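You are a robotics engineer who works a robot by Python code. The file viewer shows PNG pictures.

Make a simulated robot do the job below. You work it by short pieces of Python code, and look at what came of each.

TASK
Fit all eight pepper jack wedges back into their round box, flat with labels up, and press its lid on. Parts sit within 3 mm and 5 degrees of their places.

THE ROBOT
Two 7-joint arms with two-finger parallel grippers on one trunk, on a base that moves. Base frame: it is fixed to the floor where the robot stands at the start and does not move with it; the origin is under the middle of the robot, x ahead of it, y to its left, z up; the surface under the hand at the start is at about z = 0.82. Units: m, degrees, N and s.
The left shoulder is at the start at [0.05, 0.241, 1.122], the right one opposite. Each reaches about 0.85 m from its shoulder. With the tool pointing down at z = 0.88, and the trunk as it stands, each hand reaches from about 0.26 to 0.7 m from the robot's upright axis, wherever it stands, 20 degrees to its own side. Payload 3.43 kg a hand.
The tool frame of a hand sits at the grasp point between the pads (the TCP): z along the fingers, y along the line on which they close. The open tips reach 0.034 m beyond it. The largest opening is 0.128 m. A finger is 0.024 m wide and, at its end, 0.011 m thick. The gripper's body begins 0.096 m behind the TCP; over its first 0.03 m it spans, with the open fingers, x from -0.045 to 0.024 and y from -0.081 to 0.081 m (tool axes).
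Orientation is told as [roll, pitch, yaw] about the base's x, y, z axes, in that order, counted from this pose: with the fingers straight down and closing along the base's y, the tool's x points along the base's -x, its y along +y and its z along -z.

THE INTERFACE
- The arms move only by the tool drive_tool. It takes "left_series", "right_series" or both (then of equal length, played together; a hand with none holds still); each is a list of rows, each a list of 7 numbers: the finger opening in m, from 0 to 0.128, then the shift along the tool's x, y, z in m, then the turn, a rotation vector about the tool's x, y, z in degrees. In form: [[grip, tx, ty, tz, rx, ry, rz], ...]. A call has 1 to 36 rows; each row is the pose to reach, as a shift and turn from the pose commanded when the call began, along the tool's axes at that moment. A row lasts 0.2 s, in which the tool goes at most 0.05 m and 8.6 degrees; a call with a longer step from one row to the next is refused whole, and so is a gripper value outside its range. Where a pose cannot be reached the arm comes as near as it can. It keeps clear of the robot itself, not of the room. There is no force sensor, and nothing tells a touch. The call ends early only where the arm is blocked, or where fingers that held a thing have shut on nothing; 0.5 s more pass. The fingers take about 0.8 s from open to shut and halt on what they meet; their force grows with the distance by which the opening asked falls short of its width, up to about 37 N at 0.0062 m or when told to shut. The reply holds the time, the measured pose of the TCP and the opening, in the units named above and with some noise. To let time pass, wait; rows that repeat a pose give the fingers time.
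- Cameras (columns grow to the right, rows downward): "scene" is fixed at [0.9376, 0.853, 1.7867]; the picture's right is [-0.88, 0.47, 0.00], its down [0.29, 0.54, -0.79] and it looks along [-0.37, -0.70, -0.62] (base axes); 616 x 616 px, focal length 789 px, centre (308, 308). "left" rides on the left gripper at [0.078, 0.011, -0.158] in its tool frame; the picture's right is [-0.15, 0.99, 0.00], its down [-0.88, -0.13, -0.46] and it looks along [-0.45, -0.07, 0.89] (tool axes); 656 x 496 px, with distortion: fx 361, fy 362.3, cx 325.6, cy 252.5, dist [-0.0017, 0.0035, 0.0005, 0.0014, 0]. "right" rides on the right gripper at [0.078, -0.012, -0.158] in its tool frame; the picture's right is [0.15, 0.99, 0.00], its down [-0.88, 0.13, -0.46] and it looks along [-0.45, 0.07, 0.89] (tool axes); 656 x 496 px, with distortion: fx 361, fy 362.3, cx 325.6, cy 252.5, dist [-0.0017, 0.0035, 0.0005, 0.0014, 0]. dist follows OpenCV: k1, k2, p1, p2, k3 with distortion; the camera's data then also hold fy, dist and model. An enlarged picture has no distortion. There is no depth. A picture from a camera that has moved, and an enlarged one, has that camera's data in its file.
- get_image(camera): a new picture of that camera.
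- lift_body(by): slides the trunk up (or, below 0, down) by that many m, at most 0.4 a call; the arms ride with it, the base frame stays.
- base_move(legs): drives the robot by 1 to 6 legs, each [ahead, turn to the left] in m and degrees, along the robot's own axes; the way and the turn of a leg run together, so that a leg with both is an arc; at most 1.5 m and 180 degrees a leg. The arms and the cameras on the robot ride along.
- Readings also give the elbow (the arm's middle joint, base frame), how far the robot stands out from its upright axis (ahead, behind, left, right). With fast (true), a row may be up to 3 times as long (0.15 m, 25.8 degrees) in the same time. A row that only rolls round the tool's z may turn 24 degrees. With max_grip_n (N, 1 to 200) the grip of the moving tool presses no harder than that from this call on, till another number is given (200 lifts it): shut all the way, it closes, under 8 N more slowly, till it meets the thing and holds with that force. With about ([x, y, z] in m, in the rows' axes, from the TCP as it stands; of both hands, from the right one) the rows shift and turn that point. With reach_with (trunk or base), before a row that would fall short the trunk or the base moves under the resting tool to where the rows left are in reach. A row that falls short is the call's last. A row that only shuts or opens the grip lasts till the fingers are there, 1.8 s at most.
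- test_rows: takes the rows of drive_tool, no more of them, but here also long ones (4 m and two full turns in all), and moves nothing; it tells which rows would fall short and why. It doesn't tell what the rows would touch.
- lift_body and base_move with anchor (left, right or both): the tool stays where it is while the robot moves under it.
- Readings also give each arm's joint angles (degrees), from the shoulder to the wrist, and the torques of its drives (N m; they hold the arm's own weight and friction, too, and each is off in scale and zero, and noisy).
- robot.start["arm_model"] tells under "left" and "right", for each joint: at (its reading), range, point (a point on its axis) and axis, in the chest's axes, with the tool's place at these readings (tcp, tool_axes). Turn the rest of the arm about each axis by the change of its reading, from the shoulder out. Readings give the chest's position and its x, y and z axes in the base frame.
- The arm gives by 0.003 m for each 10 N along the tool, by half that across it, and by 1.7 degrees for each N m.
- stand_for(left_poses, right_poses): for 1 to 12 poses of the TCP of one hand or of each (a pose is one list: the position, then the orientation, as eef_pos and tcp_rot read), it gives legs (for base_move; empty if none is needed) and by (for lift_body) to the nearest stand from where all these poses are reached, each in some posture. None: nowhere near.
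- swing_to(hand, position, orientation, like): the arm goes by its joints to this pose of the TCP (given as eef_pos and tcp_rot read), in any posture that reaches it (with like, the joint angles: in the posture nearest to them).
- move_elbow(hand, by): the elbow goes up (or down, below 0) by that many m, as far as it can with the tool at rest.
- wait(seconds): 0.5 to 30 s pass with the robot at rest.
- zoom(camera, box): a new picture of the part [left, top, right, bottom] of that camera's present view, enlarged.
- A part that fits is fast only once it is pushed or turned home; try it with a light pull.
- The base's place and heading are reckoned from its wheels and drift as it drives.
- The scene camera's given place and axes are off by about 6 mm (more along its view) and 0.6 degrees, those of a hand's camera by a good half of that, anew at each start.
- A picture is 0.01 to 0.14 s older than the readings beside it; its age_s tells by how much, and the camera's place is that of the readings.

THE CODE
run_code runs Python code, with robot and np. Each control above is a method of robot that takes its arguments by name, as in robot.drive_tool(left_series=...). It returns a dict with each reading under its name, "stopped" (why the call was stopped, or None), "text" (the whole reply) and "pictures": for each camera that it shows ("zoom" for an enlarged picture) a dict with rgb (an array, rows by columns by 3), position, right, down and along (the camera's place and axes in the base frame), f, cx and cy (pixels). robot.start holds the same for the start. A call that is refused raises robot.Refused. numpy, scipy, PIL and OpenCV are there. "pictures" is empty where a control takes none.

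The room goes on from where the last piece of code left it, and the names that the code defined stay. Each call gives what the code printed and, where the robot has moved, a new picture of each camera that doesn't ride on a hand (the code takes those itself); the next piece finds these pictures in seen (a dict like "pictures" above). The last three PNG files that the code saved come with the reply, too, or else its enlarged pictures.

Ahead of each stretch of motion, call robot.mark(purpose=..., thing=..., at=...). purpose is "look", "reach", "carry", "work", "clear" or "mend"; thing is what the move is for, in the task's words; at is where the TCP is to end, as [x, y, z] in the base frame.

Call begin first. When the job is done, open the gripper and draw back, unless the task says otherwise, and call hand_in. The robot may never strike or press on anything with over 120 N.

Request:
begin()

```text
The code runs in /workdir/runs/start0.
time: 0.0
left_eef_pos: [0.4393, 0.0344, 1.1658]
left_tcp_rot: [-0.1, 0.0, 0.0]
left_width: 0.128
left_joint angles: [127.2, 11.0, -92.5, 70.2, -56.4, 106.1, -116.7]
left_joint torques: [14.9, 1.78, 4.67, -2.84, -0.06, -0.11, 0.14]
left_elbow: [0.2957, 0.2831, 1.3051]
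right_eef_pos: [0.3833, -0.3033, 1.1214]
right_tcp_rot: [0.1, 0.0, 0.0]
right_width: 0.1283
right_joint angles: [-13.4, 136.3, 32.1, 102.6, -43.9, 90.1, -148.3]
right_joint torques: [6.39, 3.49, 3.92, -4.89, 0.05, 0.11, -0.01]
right_elbow: [0.1199, -0.4471, 1.3435]
trunk travel left (down, up): [-0.293, 0.108]
robot x, y, heading: [-0.0026, -0.0022, -0.1]
stands out: [0.485, 0.28, 0.343, 0.522]
chest position: [0.0002, -0.0007, 1.1215]
chest axes: [[1.0, 0.0, 0.0], [0.0, 1.0, 0.0], [0.0, 0.0, 1.0]]
at 0 s; pictures: scene
```

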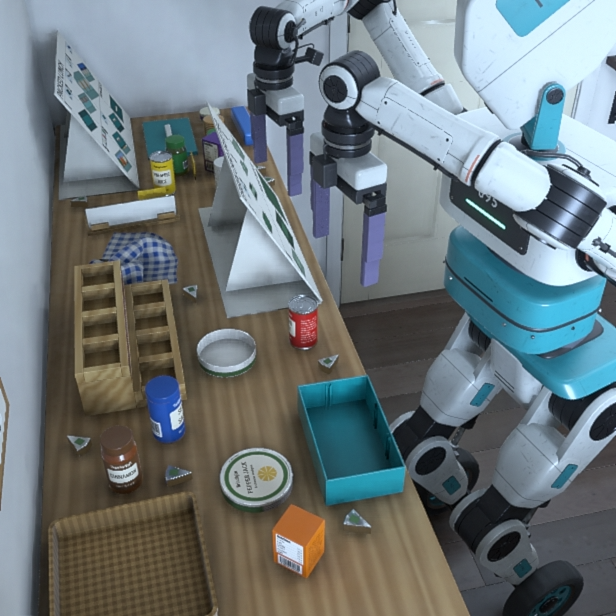

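```python
from PIL import Image
import json
def save(rgb,name): Image.fromarray(np.asarray(rgb).astype(np.uint8)).save(name)
print(robot.start.keys())
print(robot.start['arm_model'])
a=robot.get_image(camera='left'); b=robot.get_image(camera='right')
print(a['text'])
print({k:v for k,v in a['pictures']['left'].items() if k!='rgb'})
save(a['pictures']['left']['rgb'],'l.png'); save(b['pictures']['right']['rgb'],'r.png')
z=robot.zoom(camera='scene',box=[0,0,616,616])
print({k:v for k,v in z['pictures']['zoom'].items() if k!='rgb'}, z['pictures']['zoom']['rgb'].shape)
```

```text
dict_keys(['stopped', 'text', 'time', 'left_eef_pos', 'left_tcp_rot', 'left_width', 'left_joint angles', 'left_joint torques', 'left_elbow', 'right_eef_pos', 'right_tcp_rot', 'right_width', 'right_joint angles', 'right_joint torques', 'right_elbow', 'trunk travel left (down, up)', 'robot x, y, heading', 'stands out', 'chest position', 'chest axes', 'pictures', 'arm_model'])
{'left': {'at': [127.23, 11.03, -92.47, 70.17, -56.4, 106.05, -116.67], 'range': [[-66.0, 170.0], [-23.0, 147.0], [-147.0, 147.0], [2.0, 144.0], [-164.0, 164.0], [-115.0, 115.0], [-172.0, 172.0]], 'point': [[0.05, 0.1767, 0.0], [0.05, 0.2411, 0.0], [0.1227, 0.2589, 0.0552], [0.2958, 0.2808, 0.1857], [0.3509, 0.2088, 0.223], [0.4392, 0.0338, 0.2797], [0.4392, 0.0337, 0.2247]], 'axis': [[0.0, -1.0, 0.0], [-0.605, 0.0, 0.7962], [-0.7815, -0.1913, -0.5938], [0.5978, 0.0424, -0.8005], [-0.4328, 0.8576, -0.2778], [0.8929, 0.4504, -0.0007], [0.0, 0.0015, 1.0]], 'slides': [False, False, False, False, False, False, False], 'tcp': [0.4392, 0.0334, 0.0437], 'tool_axes': [[-1.0, -0.0018, 0.0], [-0.0018, 1.0, -0.0015], [0.0, -0.0015, -1.0]]}, 'right': {'at': [-13.44, 136.29, 32.05, 102.58, -43.87, 90.15, -148.34], 'range': [[-66.0, 170.0], [-23.0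, 147.0], [-147.0, 147.0], [2.0, 144.0], [-164.0, 164.0], [-115.0, 115.0], [-172.0, 172.0]], 'point': [[0.05, -0.1768, 0.0], [0.05, -0.2412, 0.0], [0.0656, -0.3054, 0.0654], [0.1203, -0.4477, 0.2211], [0.2092, -0.4091, 0.2358], [0.3829, -0.3021, 0.2364], [0.3829, -0.3021, 0.1814]], 'axis': [[0.0, -1.0, 0.0], [-0.9726, 0.0, 0.2325], [0.168, -0.6911, 0.703], [-0.38, 0.6126, 0.693], [0.8512, 0.5249, 0.0028], [-0.5249, 0.8512, 0.0], [0.0002, 0.0001, -1.0]], 'slides': [False, False, False, False, False, False, False], 'tcp': [0.3829, -0.302, 0.0004], 'tool_axes': [[-1.0, 0.0, -0.0002], [0.0, 1.0, 0.0001], [0.0002, 0.0001, -1.0]]}}
taken
{'position': array([0.3613, 0.0452, 1.3228]), 'right': array([ 1.447e-01,  9.895e-01, -9.000e-04]), 'down': array([ 0.8808, -0.1284,  0.4559]), 'along': array([ 0.4509, -0.0668, -0.89  ]), 'f': 361.0, 'cx': 325.6, 'cy': 252.5, 'fy': 362.3, 'dist': array([-0.0017,  0.0035,  0.0005,  0.0014,  0.    ]), 'model': 'radial', 'age_s': 0.098}
{'position': array([0.9376, 0.853 , 1.7867]), 'right': array([-0.884 ,  0.4675,  0.    ]), 'down': array([ 0.2879,  0.5443, -0.7879]), 'along': array([-0.3683, -0.6965, -0.6158]), 'f': 788.9, 'cx': 308.0, 'cy': 308.0, 'age_s': 0.124} (616, 616, 3)
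at 0 s; pictures: l.png, r.png
```

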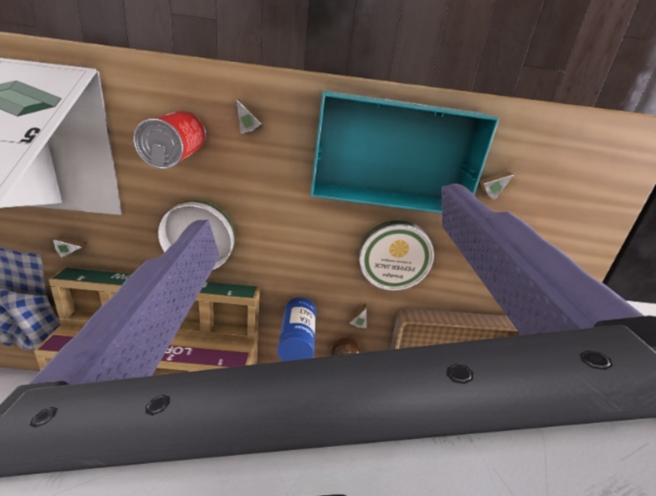

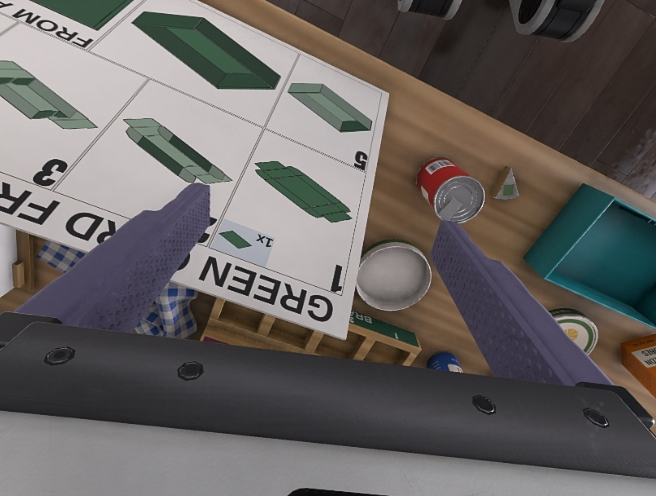

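```python
L0=a['pictures']['left']; R0=b['pictures']['right']; S0=robot.start['pictures']['scene']
Z={}
for n,box in dict(z1=[40,90,290,340],z2=[140,250,390,500],z3=[40,380,276,616]).items():
    Z[n]=robot.zoom(camera='scene',box=box)['pictures']['zoom']
    im=Image.fromarray(Z[n]['rgb']).resize((1000,1000),Image.LANCZOS); im.save(n+'.png')
    print({k:v for k,v in Z[n].items() if k!='rgb'})
```

```text
{'position': array([0.9376, 0.853 , 1.7867]), 'right': array([-0.884 ,  0.4675,  0.    ]), 'down': array([ 0.2879,  0.5443, -0.7879]), 'along': array([-0.3683, -0.6965, -0.6158]), 'f': 1943.7, 'cx': 660.4, 'cy': 537.2, 'age_s': 0.124}
{'position': array([0.9376, 0.853 , 1.7867]), 'right': array([-0.884 ,  0.4675,  0.    ]), 'down': array([ 0.2879,  0.5443, -0.7879]), 'along': array([-0.3683, -0.6965, -0.6158]), 'f': 1943.7, 'cx': 414.0, 'cy': 142.9, 'age_s': 0.124}
{'position': array([0.9376, 0.853 , 1.7867]), 'right': array([-0.884 ,  0.4675,  0.    ]), 'down': array([ 0.2879,  0.5443, -0.7879]), 'along': array([-0.3683, -0.6965, -0.6158]), 'f': 2059.0, 'cx': 699.5, 'cy': -187.9, 'age_s': 0.124}
at 0 s; pictures: z1.png, z2.png, z3.png
```

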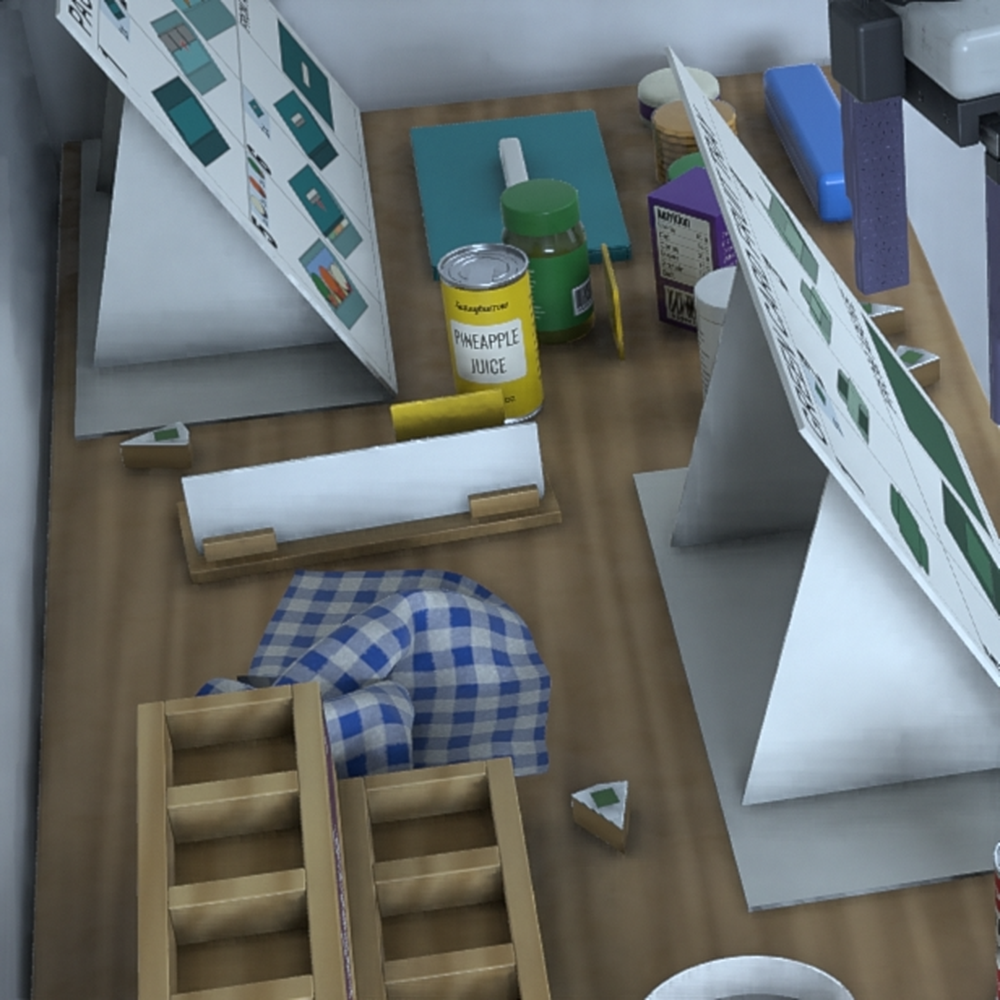

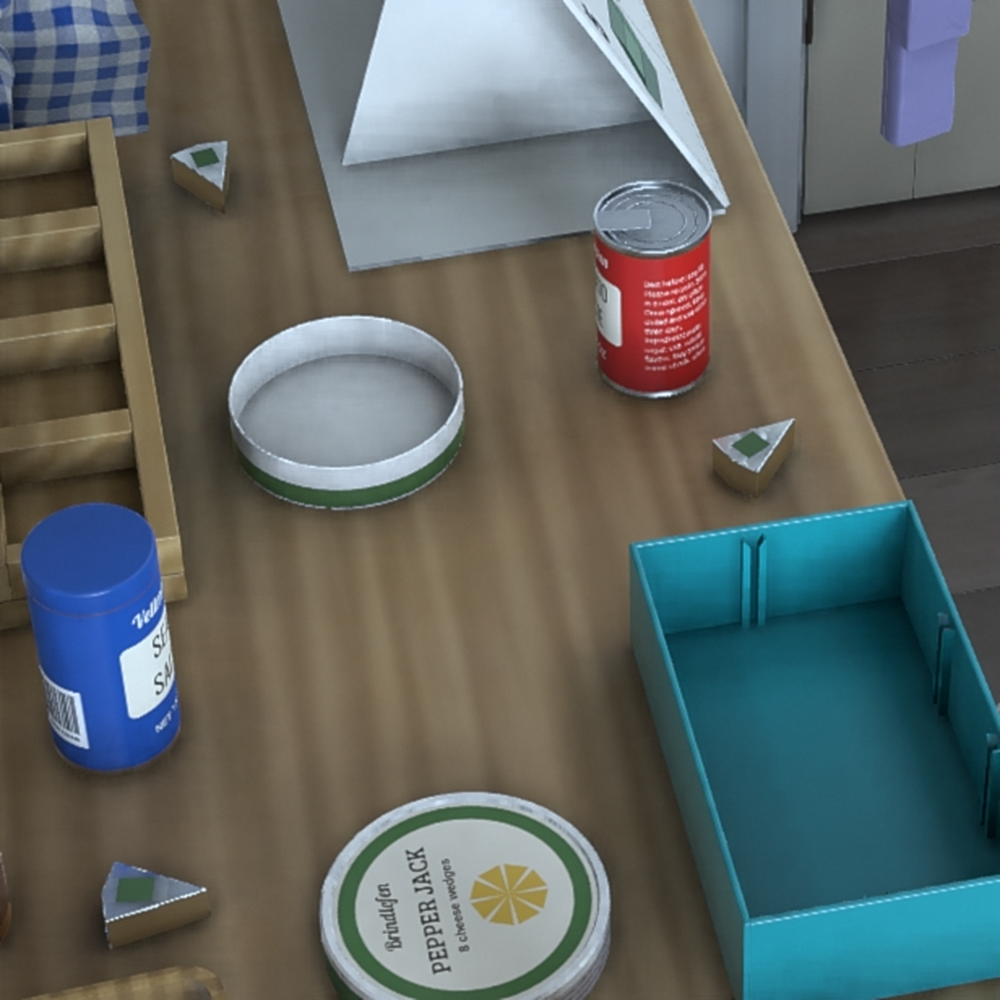

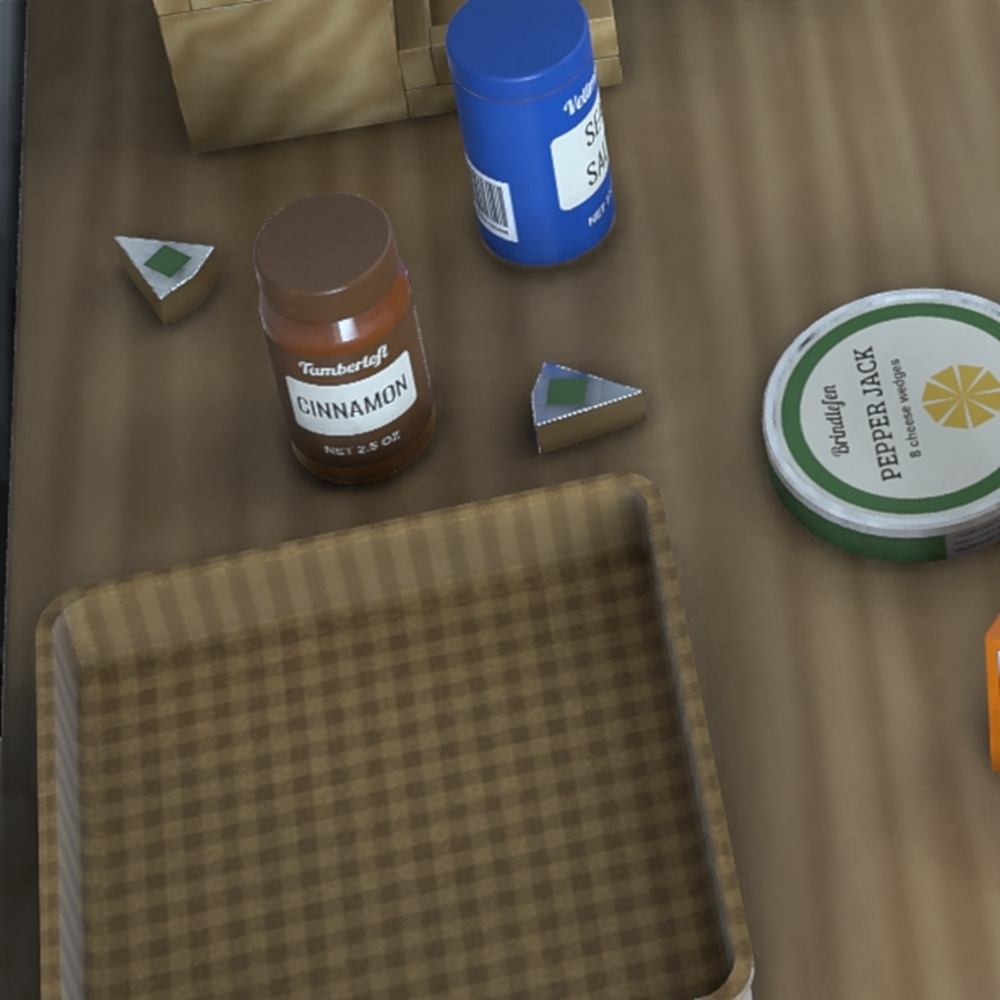

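```python
import cv2
from scipy.spatial.transform import Rotation as Rot
def ray(P,u,v):
    if 'dist' in P and P.get('dist') is not None:
        K=np.array([[P['f'],0,P['cx']],[0,P.get('fy',P['f']),P['cy']],[0,0,1]])
        x,y=cv2.undistortPoints(np.array([[[u,v]]],float),K,np.array(P['dist'],float))[0,0]
    else:
        x=(u-P['cx'])/P['f']; y=(v-P['cy'])/P.get('fy',P['f'])
    d=np.array(P['along'])+x*np.array(P['right'])+y*np.array(P['down'])
    return np.array(P['position']),d/np.linalg.norm(d)
def hit(P,u,v,z):
    o,d=ray(P,u,v); return o+d*(z-o[2])/d[2]
def proj(P,X):
    X=np.atleast_2d(X)-np.array(P['position'])
    M=np.array([P['right'],P['down'],P['along']])
    c=X@np.linalg.inv(M)
    x=c[:,0]/c[:,2]; y=c[:,1]/c[:,2]
    if 'dist' in P and P.get('dist') is not None:
        k1,k2,p1,p2,k3=P['dist']; r2=x*x+y*y; s=1+k1*r2+k2*r2*r2+k3*r2**3
        x,y=x*s+2*p1*x*y+p2*(r2+2*x*x), y*s+p1*(r2+2*y*y)+2*p2*x*y
    return np.stack([P['cx']+P['f']*x,P['cy']+P.get('fy',P['f'])*y],1)
def tri(obs):
    A=np.zeros((3,3));b=np.zeros(3);rs=[]
    for P,u,v in obs:
        o,d=ray(P,u,v);M=np.eye(3)-np.outer(d,d);A+=M;b+=M@o;rs.append((o,M))
    X=np.linalg.solve(A,b)
    return X,[np.linalg.norm(M@(X-o)) for o,M in rs]
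np.set_printoptions(precision=4,suppress=True,linewidth=160)
for i,(u,v) in enumerate([(356,518),(328,361),(174,472),(79,441),(191,289),(81,198),(268,179),(259,167)]):
    print(i+1,hit(S0,u,v,0.835))
print(tri([(S0,328,361),(L0,247.5,119.5),(R0,509,190)]))
print(tri([(S0,191,289),(L0,64,247)]))
print(tri([(S0,174,472),(L0,360,320)]))
print(tri([(S0,354,518),(L0,496,187)]))
print('box',hit(S0,226.5,348,0.845),'lid',hit(S0,256,475,0.84))
for n,box in dict(z4=[235,140,305,210],z5=[50,165,120,235],z6=[185,310,270,395]).items():
    Z[n]=robot.zoom(camera='scene',box=box)['pictures']['zoom']
    save(Z[n]['rgb'],n+'.png')
```

```text
1 [0.5394 0.2499 0.835 ]
2 [ 0.4091 -0.0693  0.835 ]
3 [0.7444 0.0439 0.835 ]
4 [ 0.8573 -0.0883  0.835 ]
5 [ 0.5483 -0.3891  0.835 ]
6 [ 0.6478 -0.853   0.835 ]
7 [ 0.2134 -0.7285  0.835 ]
8 [ 0.2066 -0.7957  0.835 ]
(array([ 0.4081, -0.0642,  0.8377]), [np.float64(0.0034804272282608147), np.float64(0.0034024807881801065), np.float64(0.0003351904984846391)])
(array([ 0.546 , -0.3902,  0.83  ]), [np.float64(0.0035453589816031527), np.float64(0.003545358981603142)])
(array([0.7436, 0.0461, 0.8354]), [np.float64(0.0017752031010638452), np.float64(0.001775203101063797)])
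(array([0.542 , 0.2534, 0.8401]), [np.float64(0.002627721942222658), np.float64(0.0026277219422226675)])
box [ 0.5608 -0.1769  0.845 ] lid [0.6363 0.1125 0.84  ]
at 0 s; pictures: z4.png, z5.png, z6.png
```

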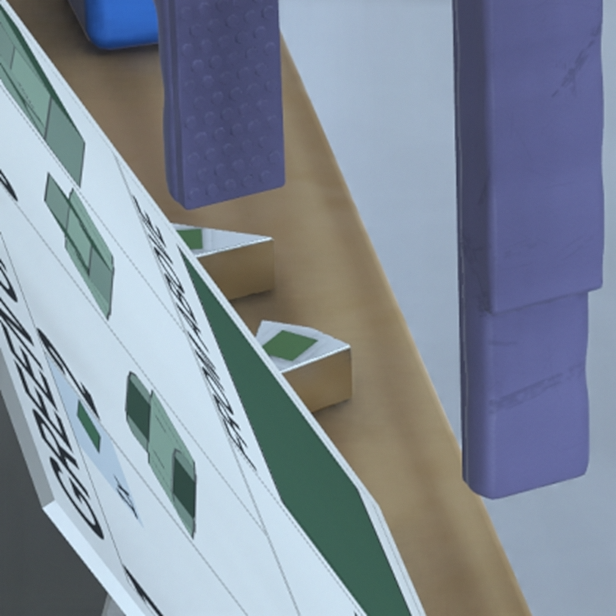

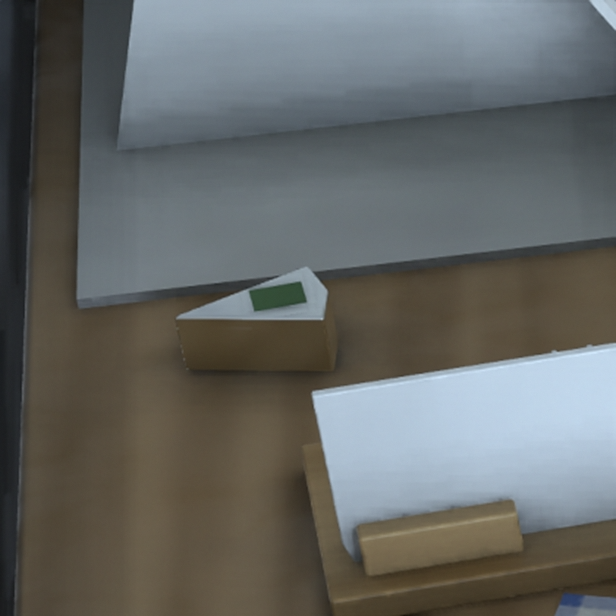

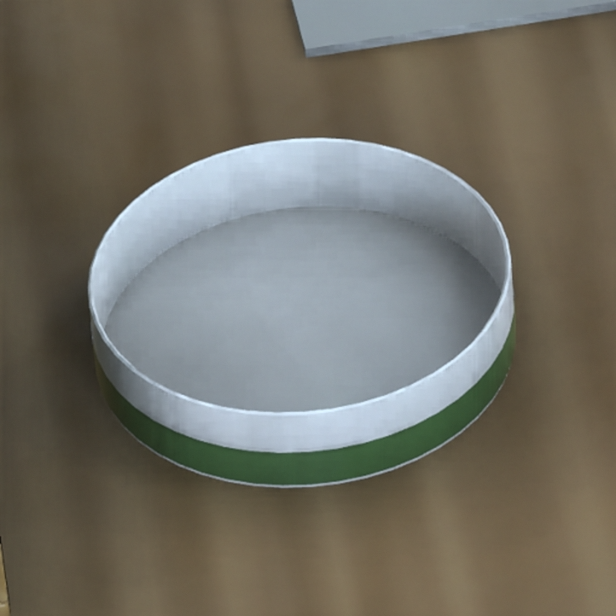

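```python
def ortho(P,z,x0,x1,y0,y1,res):
    # image: up = +x, left = +y
    xs=np.arange(x1,x0,-res); ys=np.arange(y1,y0,-res)
    X,Y=np.meshgrid(xs,ys,indexing='ij')
    uv=proj(P,np.stack([X.ravel(),Y.ravel(),np.full(X.size,z)],1)).reshape(X.shape+(2,)).astype(np.float32)
    return cv2.remap(np.asarray(P['rgb']).astype(np.uint8),uv[...,0],uv[...,1],cv2.INTER_CUBIC)
im=ortho(S0,0.82,-0.2,1.1,-1.3,0.6,0.0015).copy()
for x in np.arange(-0.2,1.1,0.1):
    r=int((1.1-x)/0.0015); cv2.line(im,(0,r),(im.shape[1],r),(255,255,0),1); cv2.putText(im,'%.1f'%x,(2,r-2),0,0.5,(255,0,0),1)
for y in np.arange(-1.3,0.6,0.1):
    c=int((0.6-y)/0.0015); cv2.line(im,(c,0),(c,im.shape[0]),(255,255,0),1); cv2.putText(im,'%.1f'%y,(c+2,14),0,0.5,(255,0,0),1)
save(im,'map.png')
for n,box in dict(lz1=[130,180,270,286],lz2=[205,85,295,153]).items():
    Z[n]=robot.zoom(camera='left',box=box)['pictures']['zoom']
    print({k:v for k,v in Z[n].items() if k!='rgb'},Z[n]['rgb'].shape)
    save(Z[n]['rgb'],n+'.png')
```

```text
{'position': array([0.3613, 0.0452, 1.3228]), 'right': array([ 0.1447,  0.9895, -0.0009]), 'down': array([ 0.8808, -0.1284,  0.4559]), 'along': array([ 0.4509, -0.0668, -0.89  ]), 'f': 1685.3, 'cx': 915.6, 'cy': 341.8, 'age_s': 0.098} (502, 656, 3)
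{'position': array([0.3613, 0.0452, 1.3228]), 'right': array([ 0.1447,  0.9895, -0.0009]), 'down': array([ 0.8808, -0.1284,  0.4559]), 'along': array([ 0.4509, -0.0668, -0.89  ]), 'f': 2623.5, 'cx': 878.7, 'cy': 1218.8, 'age_s': 0.098} (502, 656, 3)
at 0 s; pictures: map.png, lz1.png, lz2.png
```

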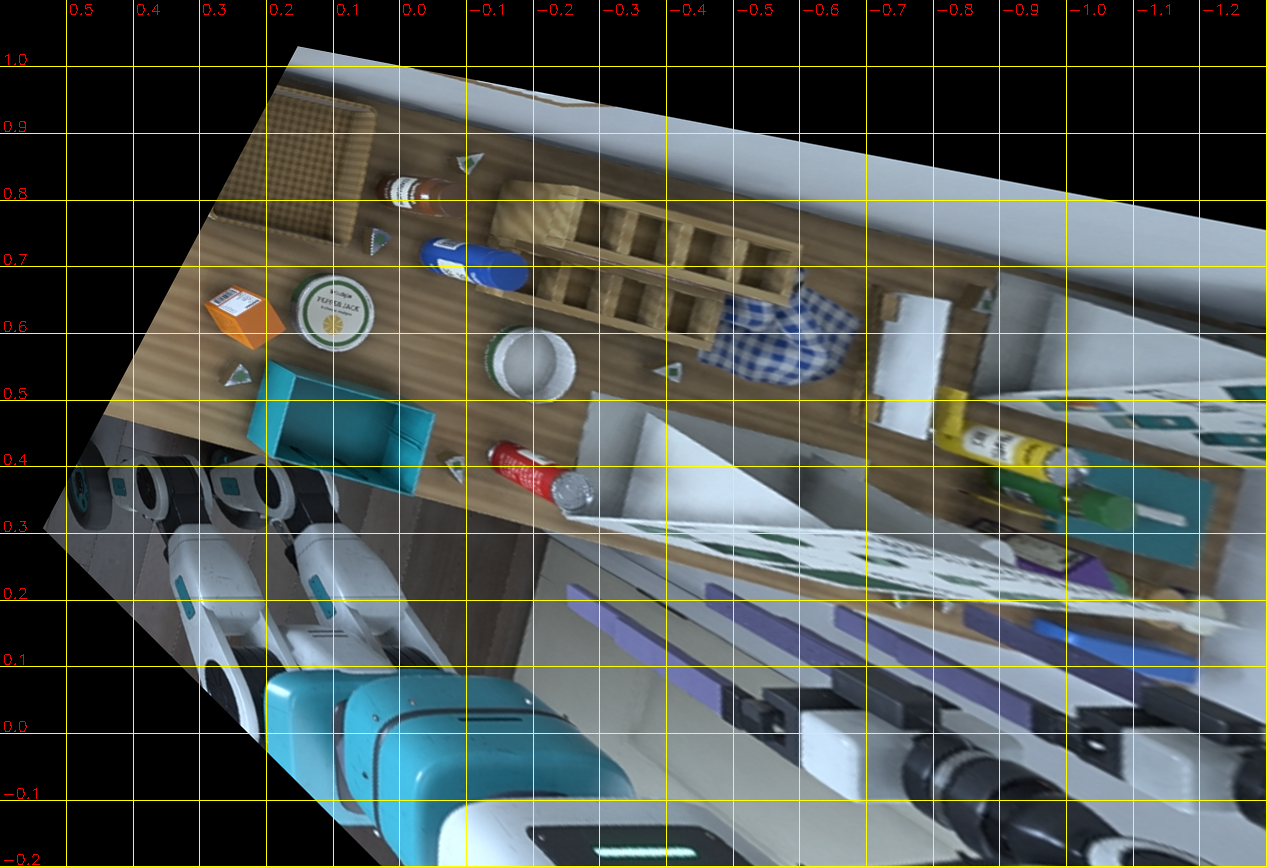

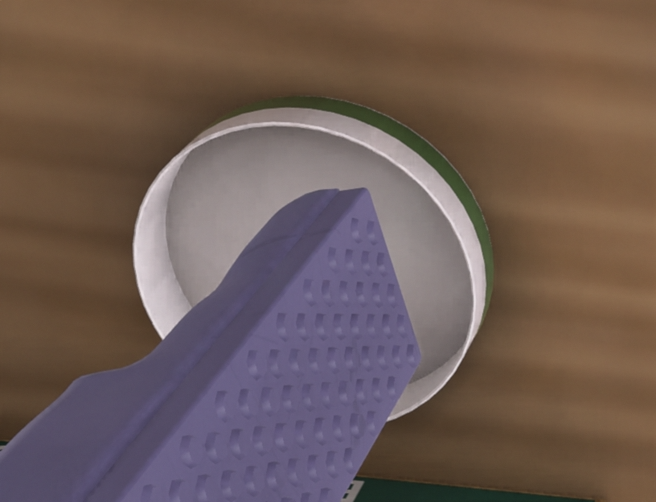

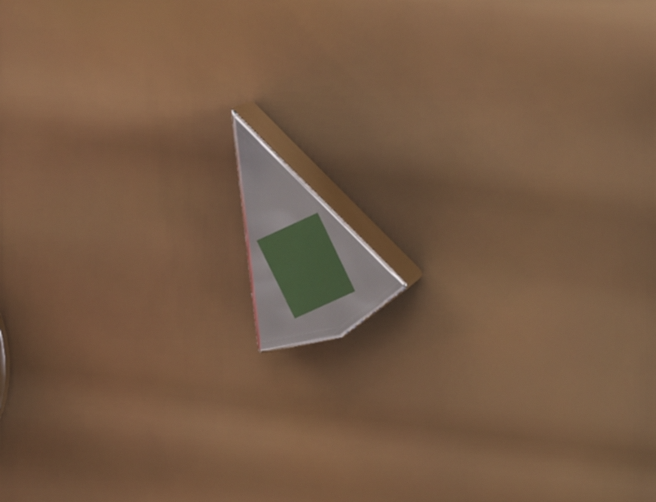

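```python
pts=np.array([hit(Z['lz2'],u,v,0.838) for u,v in [(232,110),(407,286),(342,337),(259.5,351)]])
print(pts)
for i,j in [(0,1),(0,2),(0,3),(1,2),(2,3),(1,3)]: print(i,j,np.linalg.norm(pts[i]-pts[j]))
a1=pts[1]-pts[0];a2=pts[3]-pts[0];print(np.degrees(np.arccos(a1@a2/np.linalg.norm(a1)/np.linalg.norm(a2))))
# heights
P=Z['z5']
pts=np.array([hit(P,u,v,0.838) for u,v in [(176,318),(324,319),(327,292),(308,267)]]);print(pts)
for i,j in [(0,1),(0,2),(0,3),(1,2),(2,3),(1,3)]: print(i,j,np.linalg.norm(pts[i]-pts[j]))
for h in (0.014,0.016,0.018,0.02): print(h,proj(P,pts[:2]-[0,0,h]))
from scipy.optimize import least_squares
def fitcirc(Q):
    Q=np.asarray(Q)[:,:2];A=np.c_[2*Q,np.ones(len(Q))];s=np.linalg.lstsq(A,(Q**2).sum(1),rcond=None)[0]
    r=np.sqrt(s[2]+s[0]**2+s[1]**2);return s[:2],r,np.linalg.norm(Q-s[:2],axis=1)-r
P=Z['z6']
rim=[(89,292),(320,138),(512,270),(290,413),(150,183),(450,181),(145,378),(440,375)]
print(fitcirc([hit(P,u,v,0.845) for u,v in rim]))
c,r,_=fitcirc([hit(P,u,v,0.845) for u,v in rim])
t=np.linspace(0,2*np.pi,200)
for z in (0.845,0.833,0.825,0.82,0.818): 
    uv=proj(P,np.c_[c[0]+r*np.cos(t),c[1]+r*np.sin(t),np.full(200,z)]);print(z,uv[:,1].max(),uv[:,1].min())
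for n,(cam,box) in dict(rz1=('right',[335,230,455,321]),lz3=('left',[340,212,455,299]),z7=('scene',[210,435,302,527])).items():
    Z[n]=robot.zoom(camera=cam,box=box)['pictures']['zoom']
    save(Z[n]['rgb'],n+'.png')
```

```text
[[ 0.3805 -0.0697  0.838 ]
 [ 0.4128 -0.0465  0.838 ]
 [ 0.4195 -0.0599  0.838 ]
 [ 0.4197 -0.0749  0.838 ]]
0 1 0.039670148000972266
0 2 0.040178031123859995
0 3 0.0395318516862498
1 2 0.014938494689207731
2 3 0.015065954934308342
1 3 0.029236052375047866
43.323844181642514
[[ 0.6756 -0.8453  0.838 ]
 [ 0.6406 -0.8262  0.838 ]
 [ 0.636  -0.8399  0.838 ]
 [ 0.6369 -0.8556  0.838 ]]
0 1 0.039852050441568115
0 2 0.0399510455607525
0 3 0.040037977361406886
1 2 0.0145098046977698
2 3 0.015678059567906757
1 3 0.029641492569214643
0.014 [[185.6469 363.2307]
 [332.9674 364.2361]]
0.016 [[187.0177 369.6583]
 [334.2417 370.6645]]
0.018 [[188.3868 376.0774]
 [335.5143 377.0843]]
0.02 [[189.7541 382.488 ]
 [336.7853 383.4958]]
(array([ 0.5609, -0.1781]), np.float64(0.052822733627828806), array([-0.0004,  0.0004,  0.0008, -0.0006,  0.0011, -0.002 , -0.0004,  0.0011]))
0.845 414.77581372228195 139.0376268069873
0.833 451.0529012087917 174.65370169167466
0.825 475.0260106217994 198.20159268425402
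0.82 489.92417340466056 212.84015622647576
0.818 495.8652440547706 218.67869956774896
at 0 s; pictures: rz1.png, lz3.png, z7.png
```

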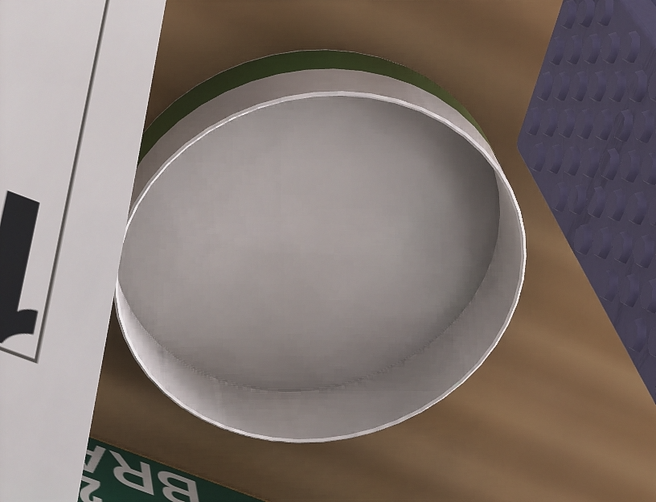

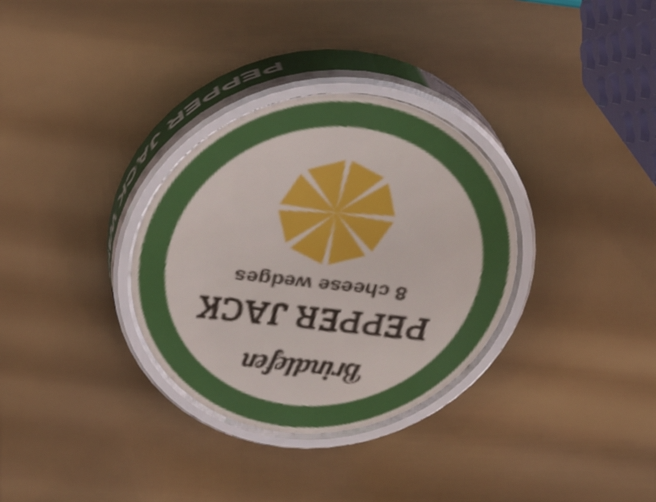

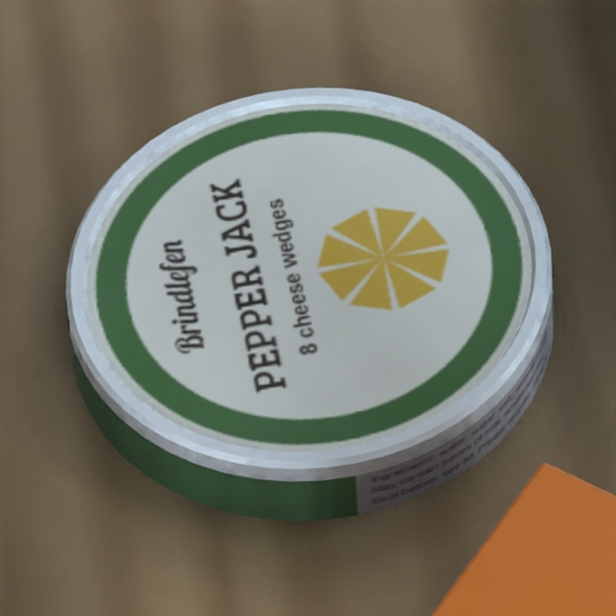

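```python
print('sign top near',tri([(S0,240,198),(R0,347,338)]))
print('sign bottom near',tri([(S0,322,301),(R0,388,93),(L0,97,69)]))
print('sign base back near',tri([(S0,227.5,317.5),(L0,121,214)]))
for uv in [(312,615),(470,615),(340,335),(262,140),(240,108),(55,126),(42,560)]:
    print(uv,hit(S0,*uv,0.82))
for uv in [(0,32),(330,72),(655,117),(600,287),(655,187)]:
    print('L',uv,hit(L0,*uv,0.82))
for uv in [(270,0),(655,215)]:
    print('R',uv,hit(R0,*uv,0.82))
for n,(cam,box) in dict(z8=('scene',[370,370,616,616]),rz2=('right',[380,0,656,208]),z9=('scene',[300,0,616,316])).items():
    Z[n]=robot.zoom(camera=cam,box=box)['pictures']['zoom']
    save((255*(Z[n]['rgb']/255.)**0.7),n+'.png')
```

```text
sign top near (array([ 0.4733, -0.2747,  1.0818]), [np.float64(0.003549898703092229), np.float64(0.0035498987030921003)])
sign bottom near (array([ 0.3236, -0.2381,  0.8243]), [np.float64(0.0049558816373196455), np.float64(0.002181046022322523), np.float64(0.0031159090412458575)])
sign base back near (array([ 0.5109, -0.2892,  0.8162]), [np.float64(0.0019778018097571467), np.float64(0.0019778018097572096)])
(312, 615) [0.6643 0.3475 0.82  ]
(470, 615) [0.4788 0.4457 0.82  ]
(340, 335) [ 0.3446 -0.138   0.82  ]
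(262, 140) [ 0.1218 -0.9588  0.82  ]
(240, 108) [ 0.0893 -1.1796  0.82  ]
(55, 126) [ 0.6008 -1.3119  0.82  ]
(42, 560) [0.9618 0.0949 0.82  ]
L (0, 32) [ 0.268  -0.3352  0.82  ]
L (330, 72) [0.3673 0.0492 0.82  ]
L (655, 117) [0.4815 0.4619 0.82  ]
L (600, 287) [0.7433 0.443  0.82  ]
L (655, 187) [0.58   0.4869 0.82  ]
R (270, 0) [ 0.2522 -0.3798  0.82  ]
R (655, 215) [0.4168 0.1534 0.82  ]
at 0 s; pictures: z8.png, rz2.png, z9.png
```

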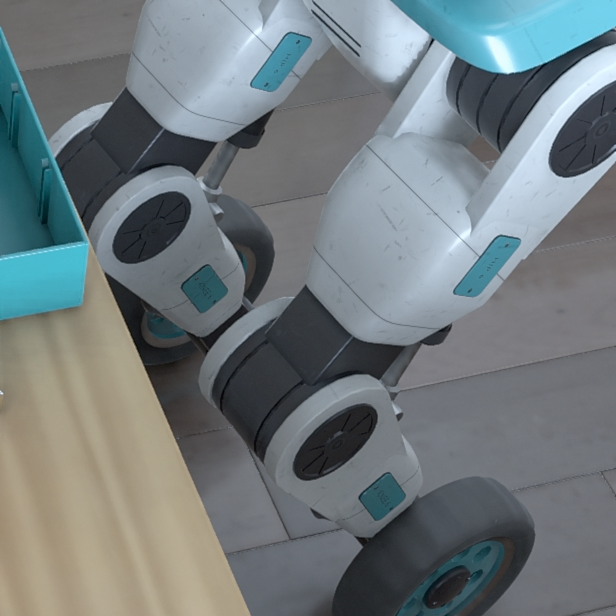

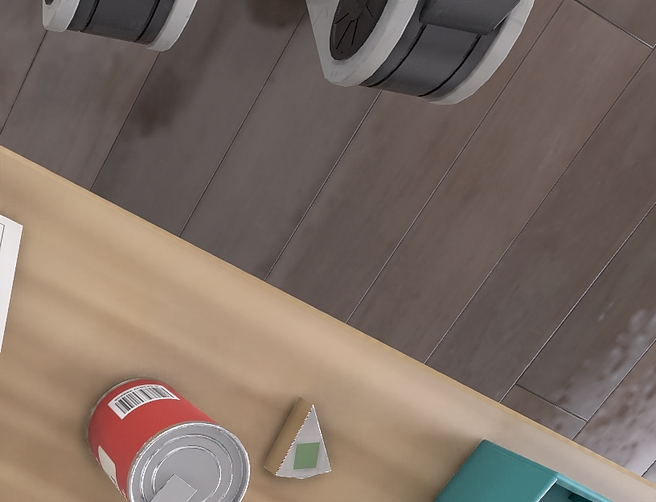

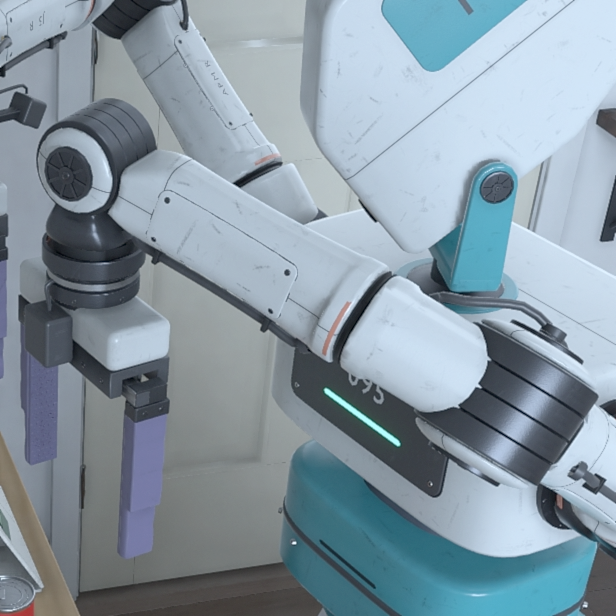

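```python
ims=[]
for n,(cam,box) in dict(fl1=('left',[145,200,255,283]),fl2=('left',[410,165,520,248]),fr1=('right',[140,165,250,248]),fr2=('right',[400,200,510,283])).items():
    r=robot.zoom(camera=cam,box=box); Z[n]=r['pictures']['zoom']
    ims.append(np.array(Z[n]['rgb']).copy())
print(r.keys()); print(r['text'])
RT0=np.diag([-1.,1,-1])
def rpy2R(r): return Rot.from_euler('xyz',r,degrees=True).as_matrix()@RT0
def R2rpy(R): return Rot.from_matrix(R@RT0).as_euler('xyz',degrees=True)
for i,(n,h) in enumerate([('fl1','left'),('fl2','left'),('fr1','right'),('fr2','right')]):
    p=np.array(robot.start[h+'_eef_pos']);R=rpy2R(robot.start[h+'_tcp_rot'])
    for sy in (-1,1):
        Q=np.array([[x,sy*y,0.034] for x,y in [(-.012,.064),(.012,.064),(.012,.075),(-.012,.075)]])
        uv=proj(Z[n],Q@R.T+p)
        cv2.polylines(ims[i],[uv.round().astype(np.int32)],True,(0,255,0),1)
save(np.vstack([np.hstack(ims[:2]),np.hstack(ims[2:])]),'f.png')
print('knee L',tri([(Z['z8'],255,450),(Z['rz2'],455,103)]))
print('wheel hub', hit(Z['z8'],450,587,0.1), 'knee hub',hit(Z['z8'],335,441,0.35),tri([(Z['z8'],152,227),(Z['rz2'],195,0)]))
for uv in [(341,303),(430,295)]: print(hit(S0,*uv,0.0))
```

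```text
dict_keys(['stopped', 'text', '5.98 times; it has an f, cx and cy of its own', 'pictures'])
5.98 times; it has an f, cx and cy of its own
knee L (array([0.1954, 0.1696, 0.4297]), [np.float64(0.007755782482827824), np.float64(0.007755782482827849)])
wheel hub [-0.0446  0.208   0.1   ] knee hub [0.0947 0.1526 0.35  ] (array([ 0.1456, -0.0656,  0.4266]), [np.float64(0.00462009899610264), np.float64(0.0046200989961025975)])
[-0.2532 -1.1373  0.    ]
[-0.5733 -1.0237  0.    ]
at 0 s; pictures: f.png
```

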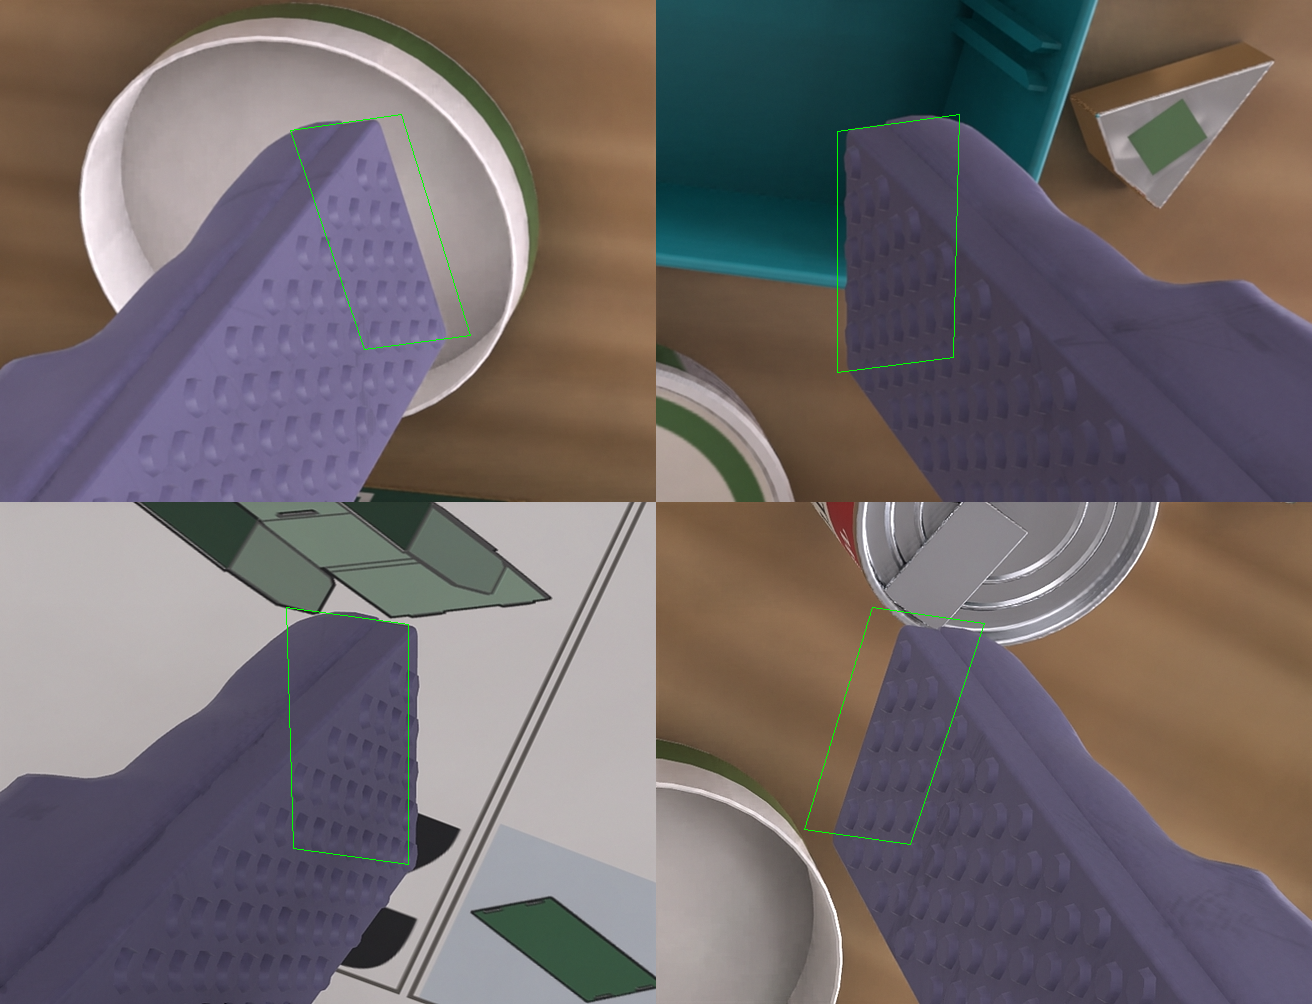

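```python
ca=np.radians(-15.0); CN=np.array([np.cos(ca),np.sin(ca)]); CT=np.array([-np.sin(ca),np.cos(ca)])
def uv_(p): p=np.asarray(p); return np.array([p[:2]@CN,p[:2]@CT]+list(p[2:]))
def xy_(u,v,z=None): q=u*CN+v*CT; return q if z is None else np.r_[q,z]
cs=[(356,520),(328,363),(177,474),(79,443),(191,291),(79,200),(265,176)]
WZ=[];ims=[]
for u,v in cs:
    P=robot.zoom(camera='scene',box=[u-50,v-50,u+50,v+50])['pictures']['zoom'];WZ.append(P)
    ims.append(cv2.resize(np.array(P['rgb'])[208:408,208:408],(400,400),interpolation=cv2.INTER_CUBIC))
ims.append(ims[0]*0)
save(np.vstack([np.hstack(ims[:4]),np.hstack(ims[4:])]),'w.png')
Z['s2']=robot.zoom(camera='scene',box=[20,20,240,240])['pictures']['zoom']
save(cv2.resize(np.array(Z['s2']['rgb']),(1232,1232),interpolation=cv2.INTER_CUBIC),'s2.png')
save(cv2.resize(np.array(S0['rgb']),(1232,1232),interpolation=cv2.INTER_CUBIC),'s0.png')
```

```text
at 0 s; pictures: w.png, s2.png, s0.png
```

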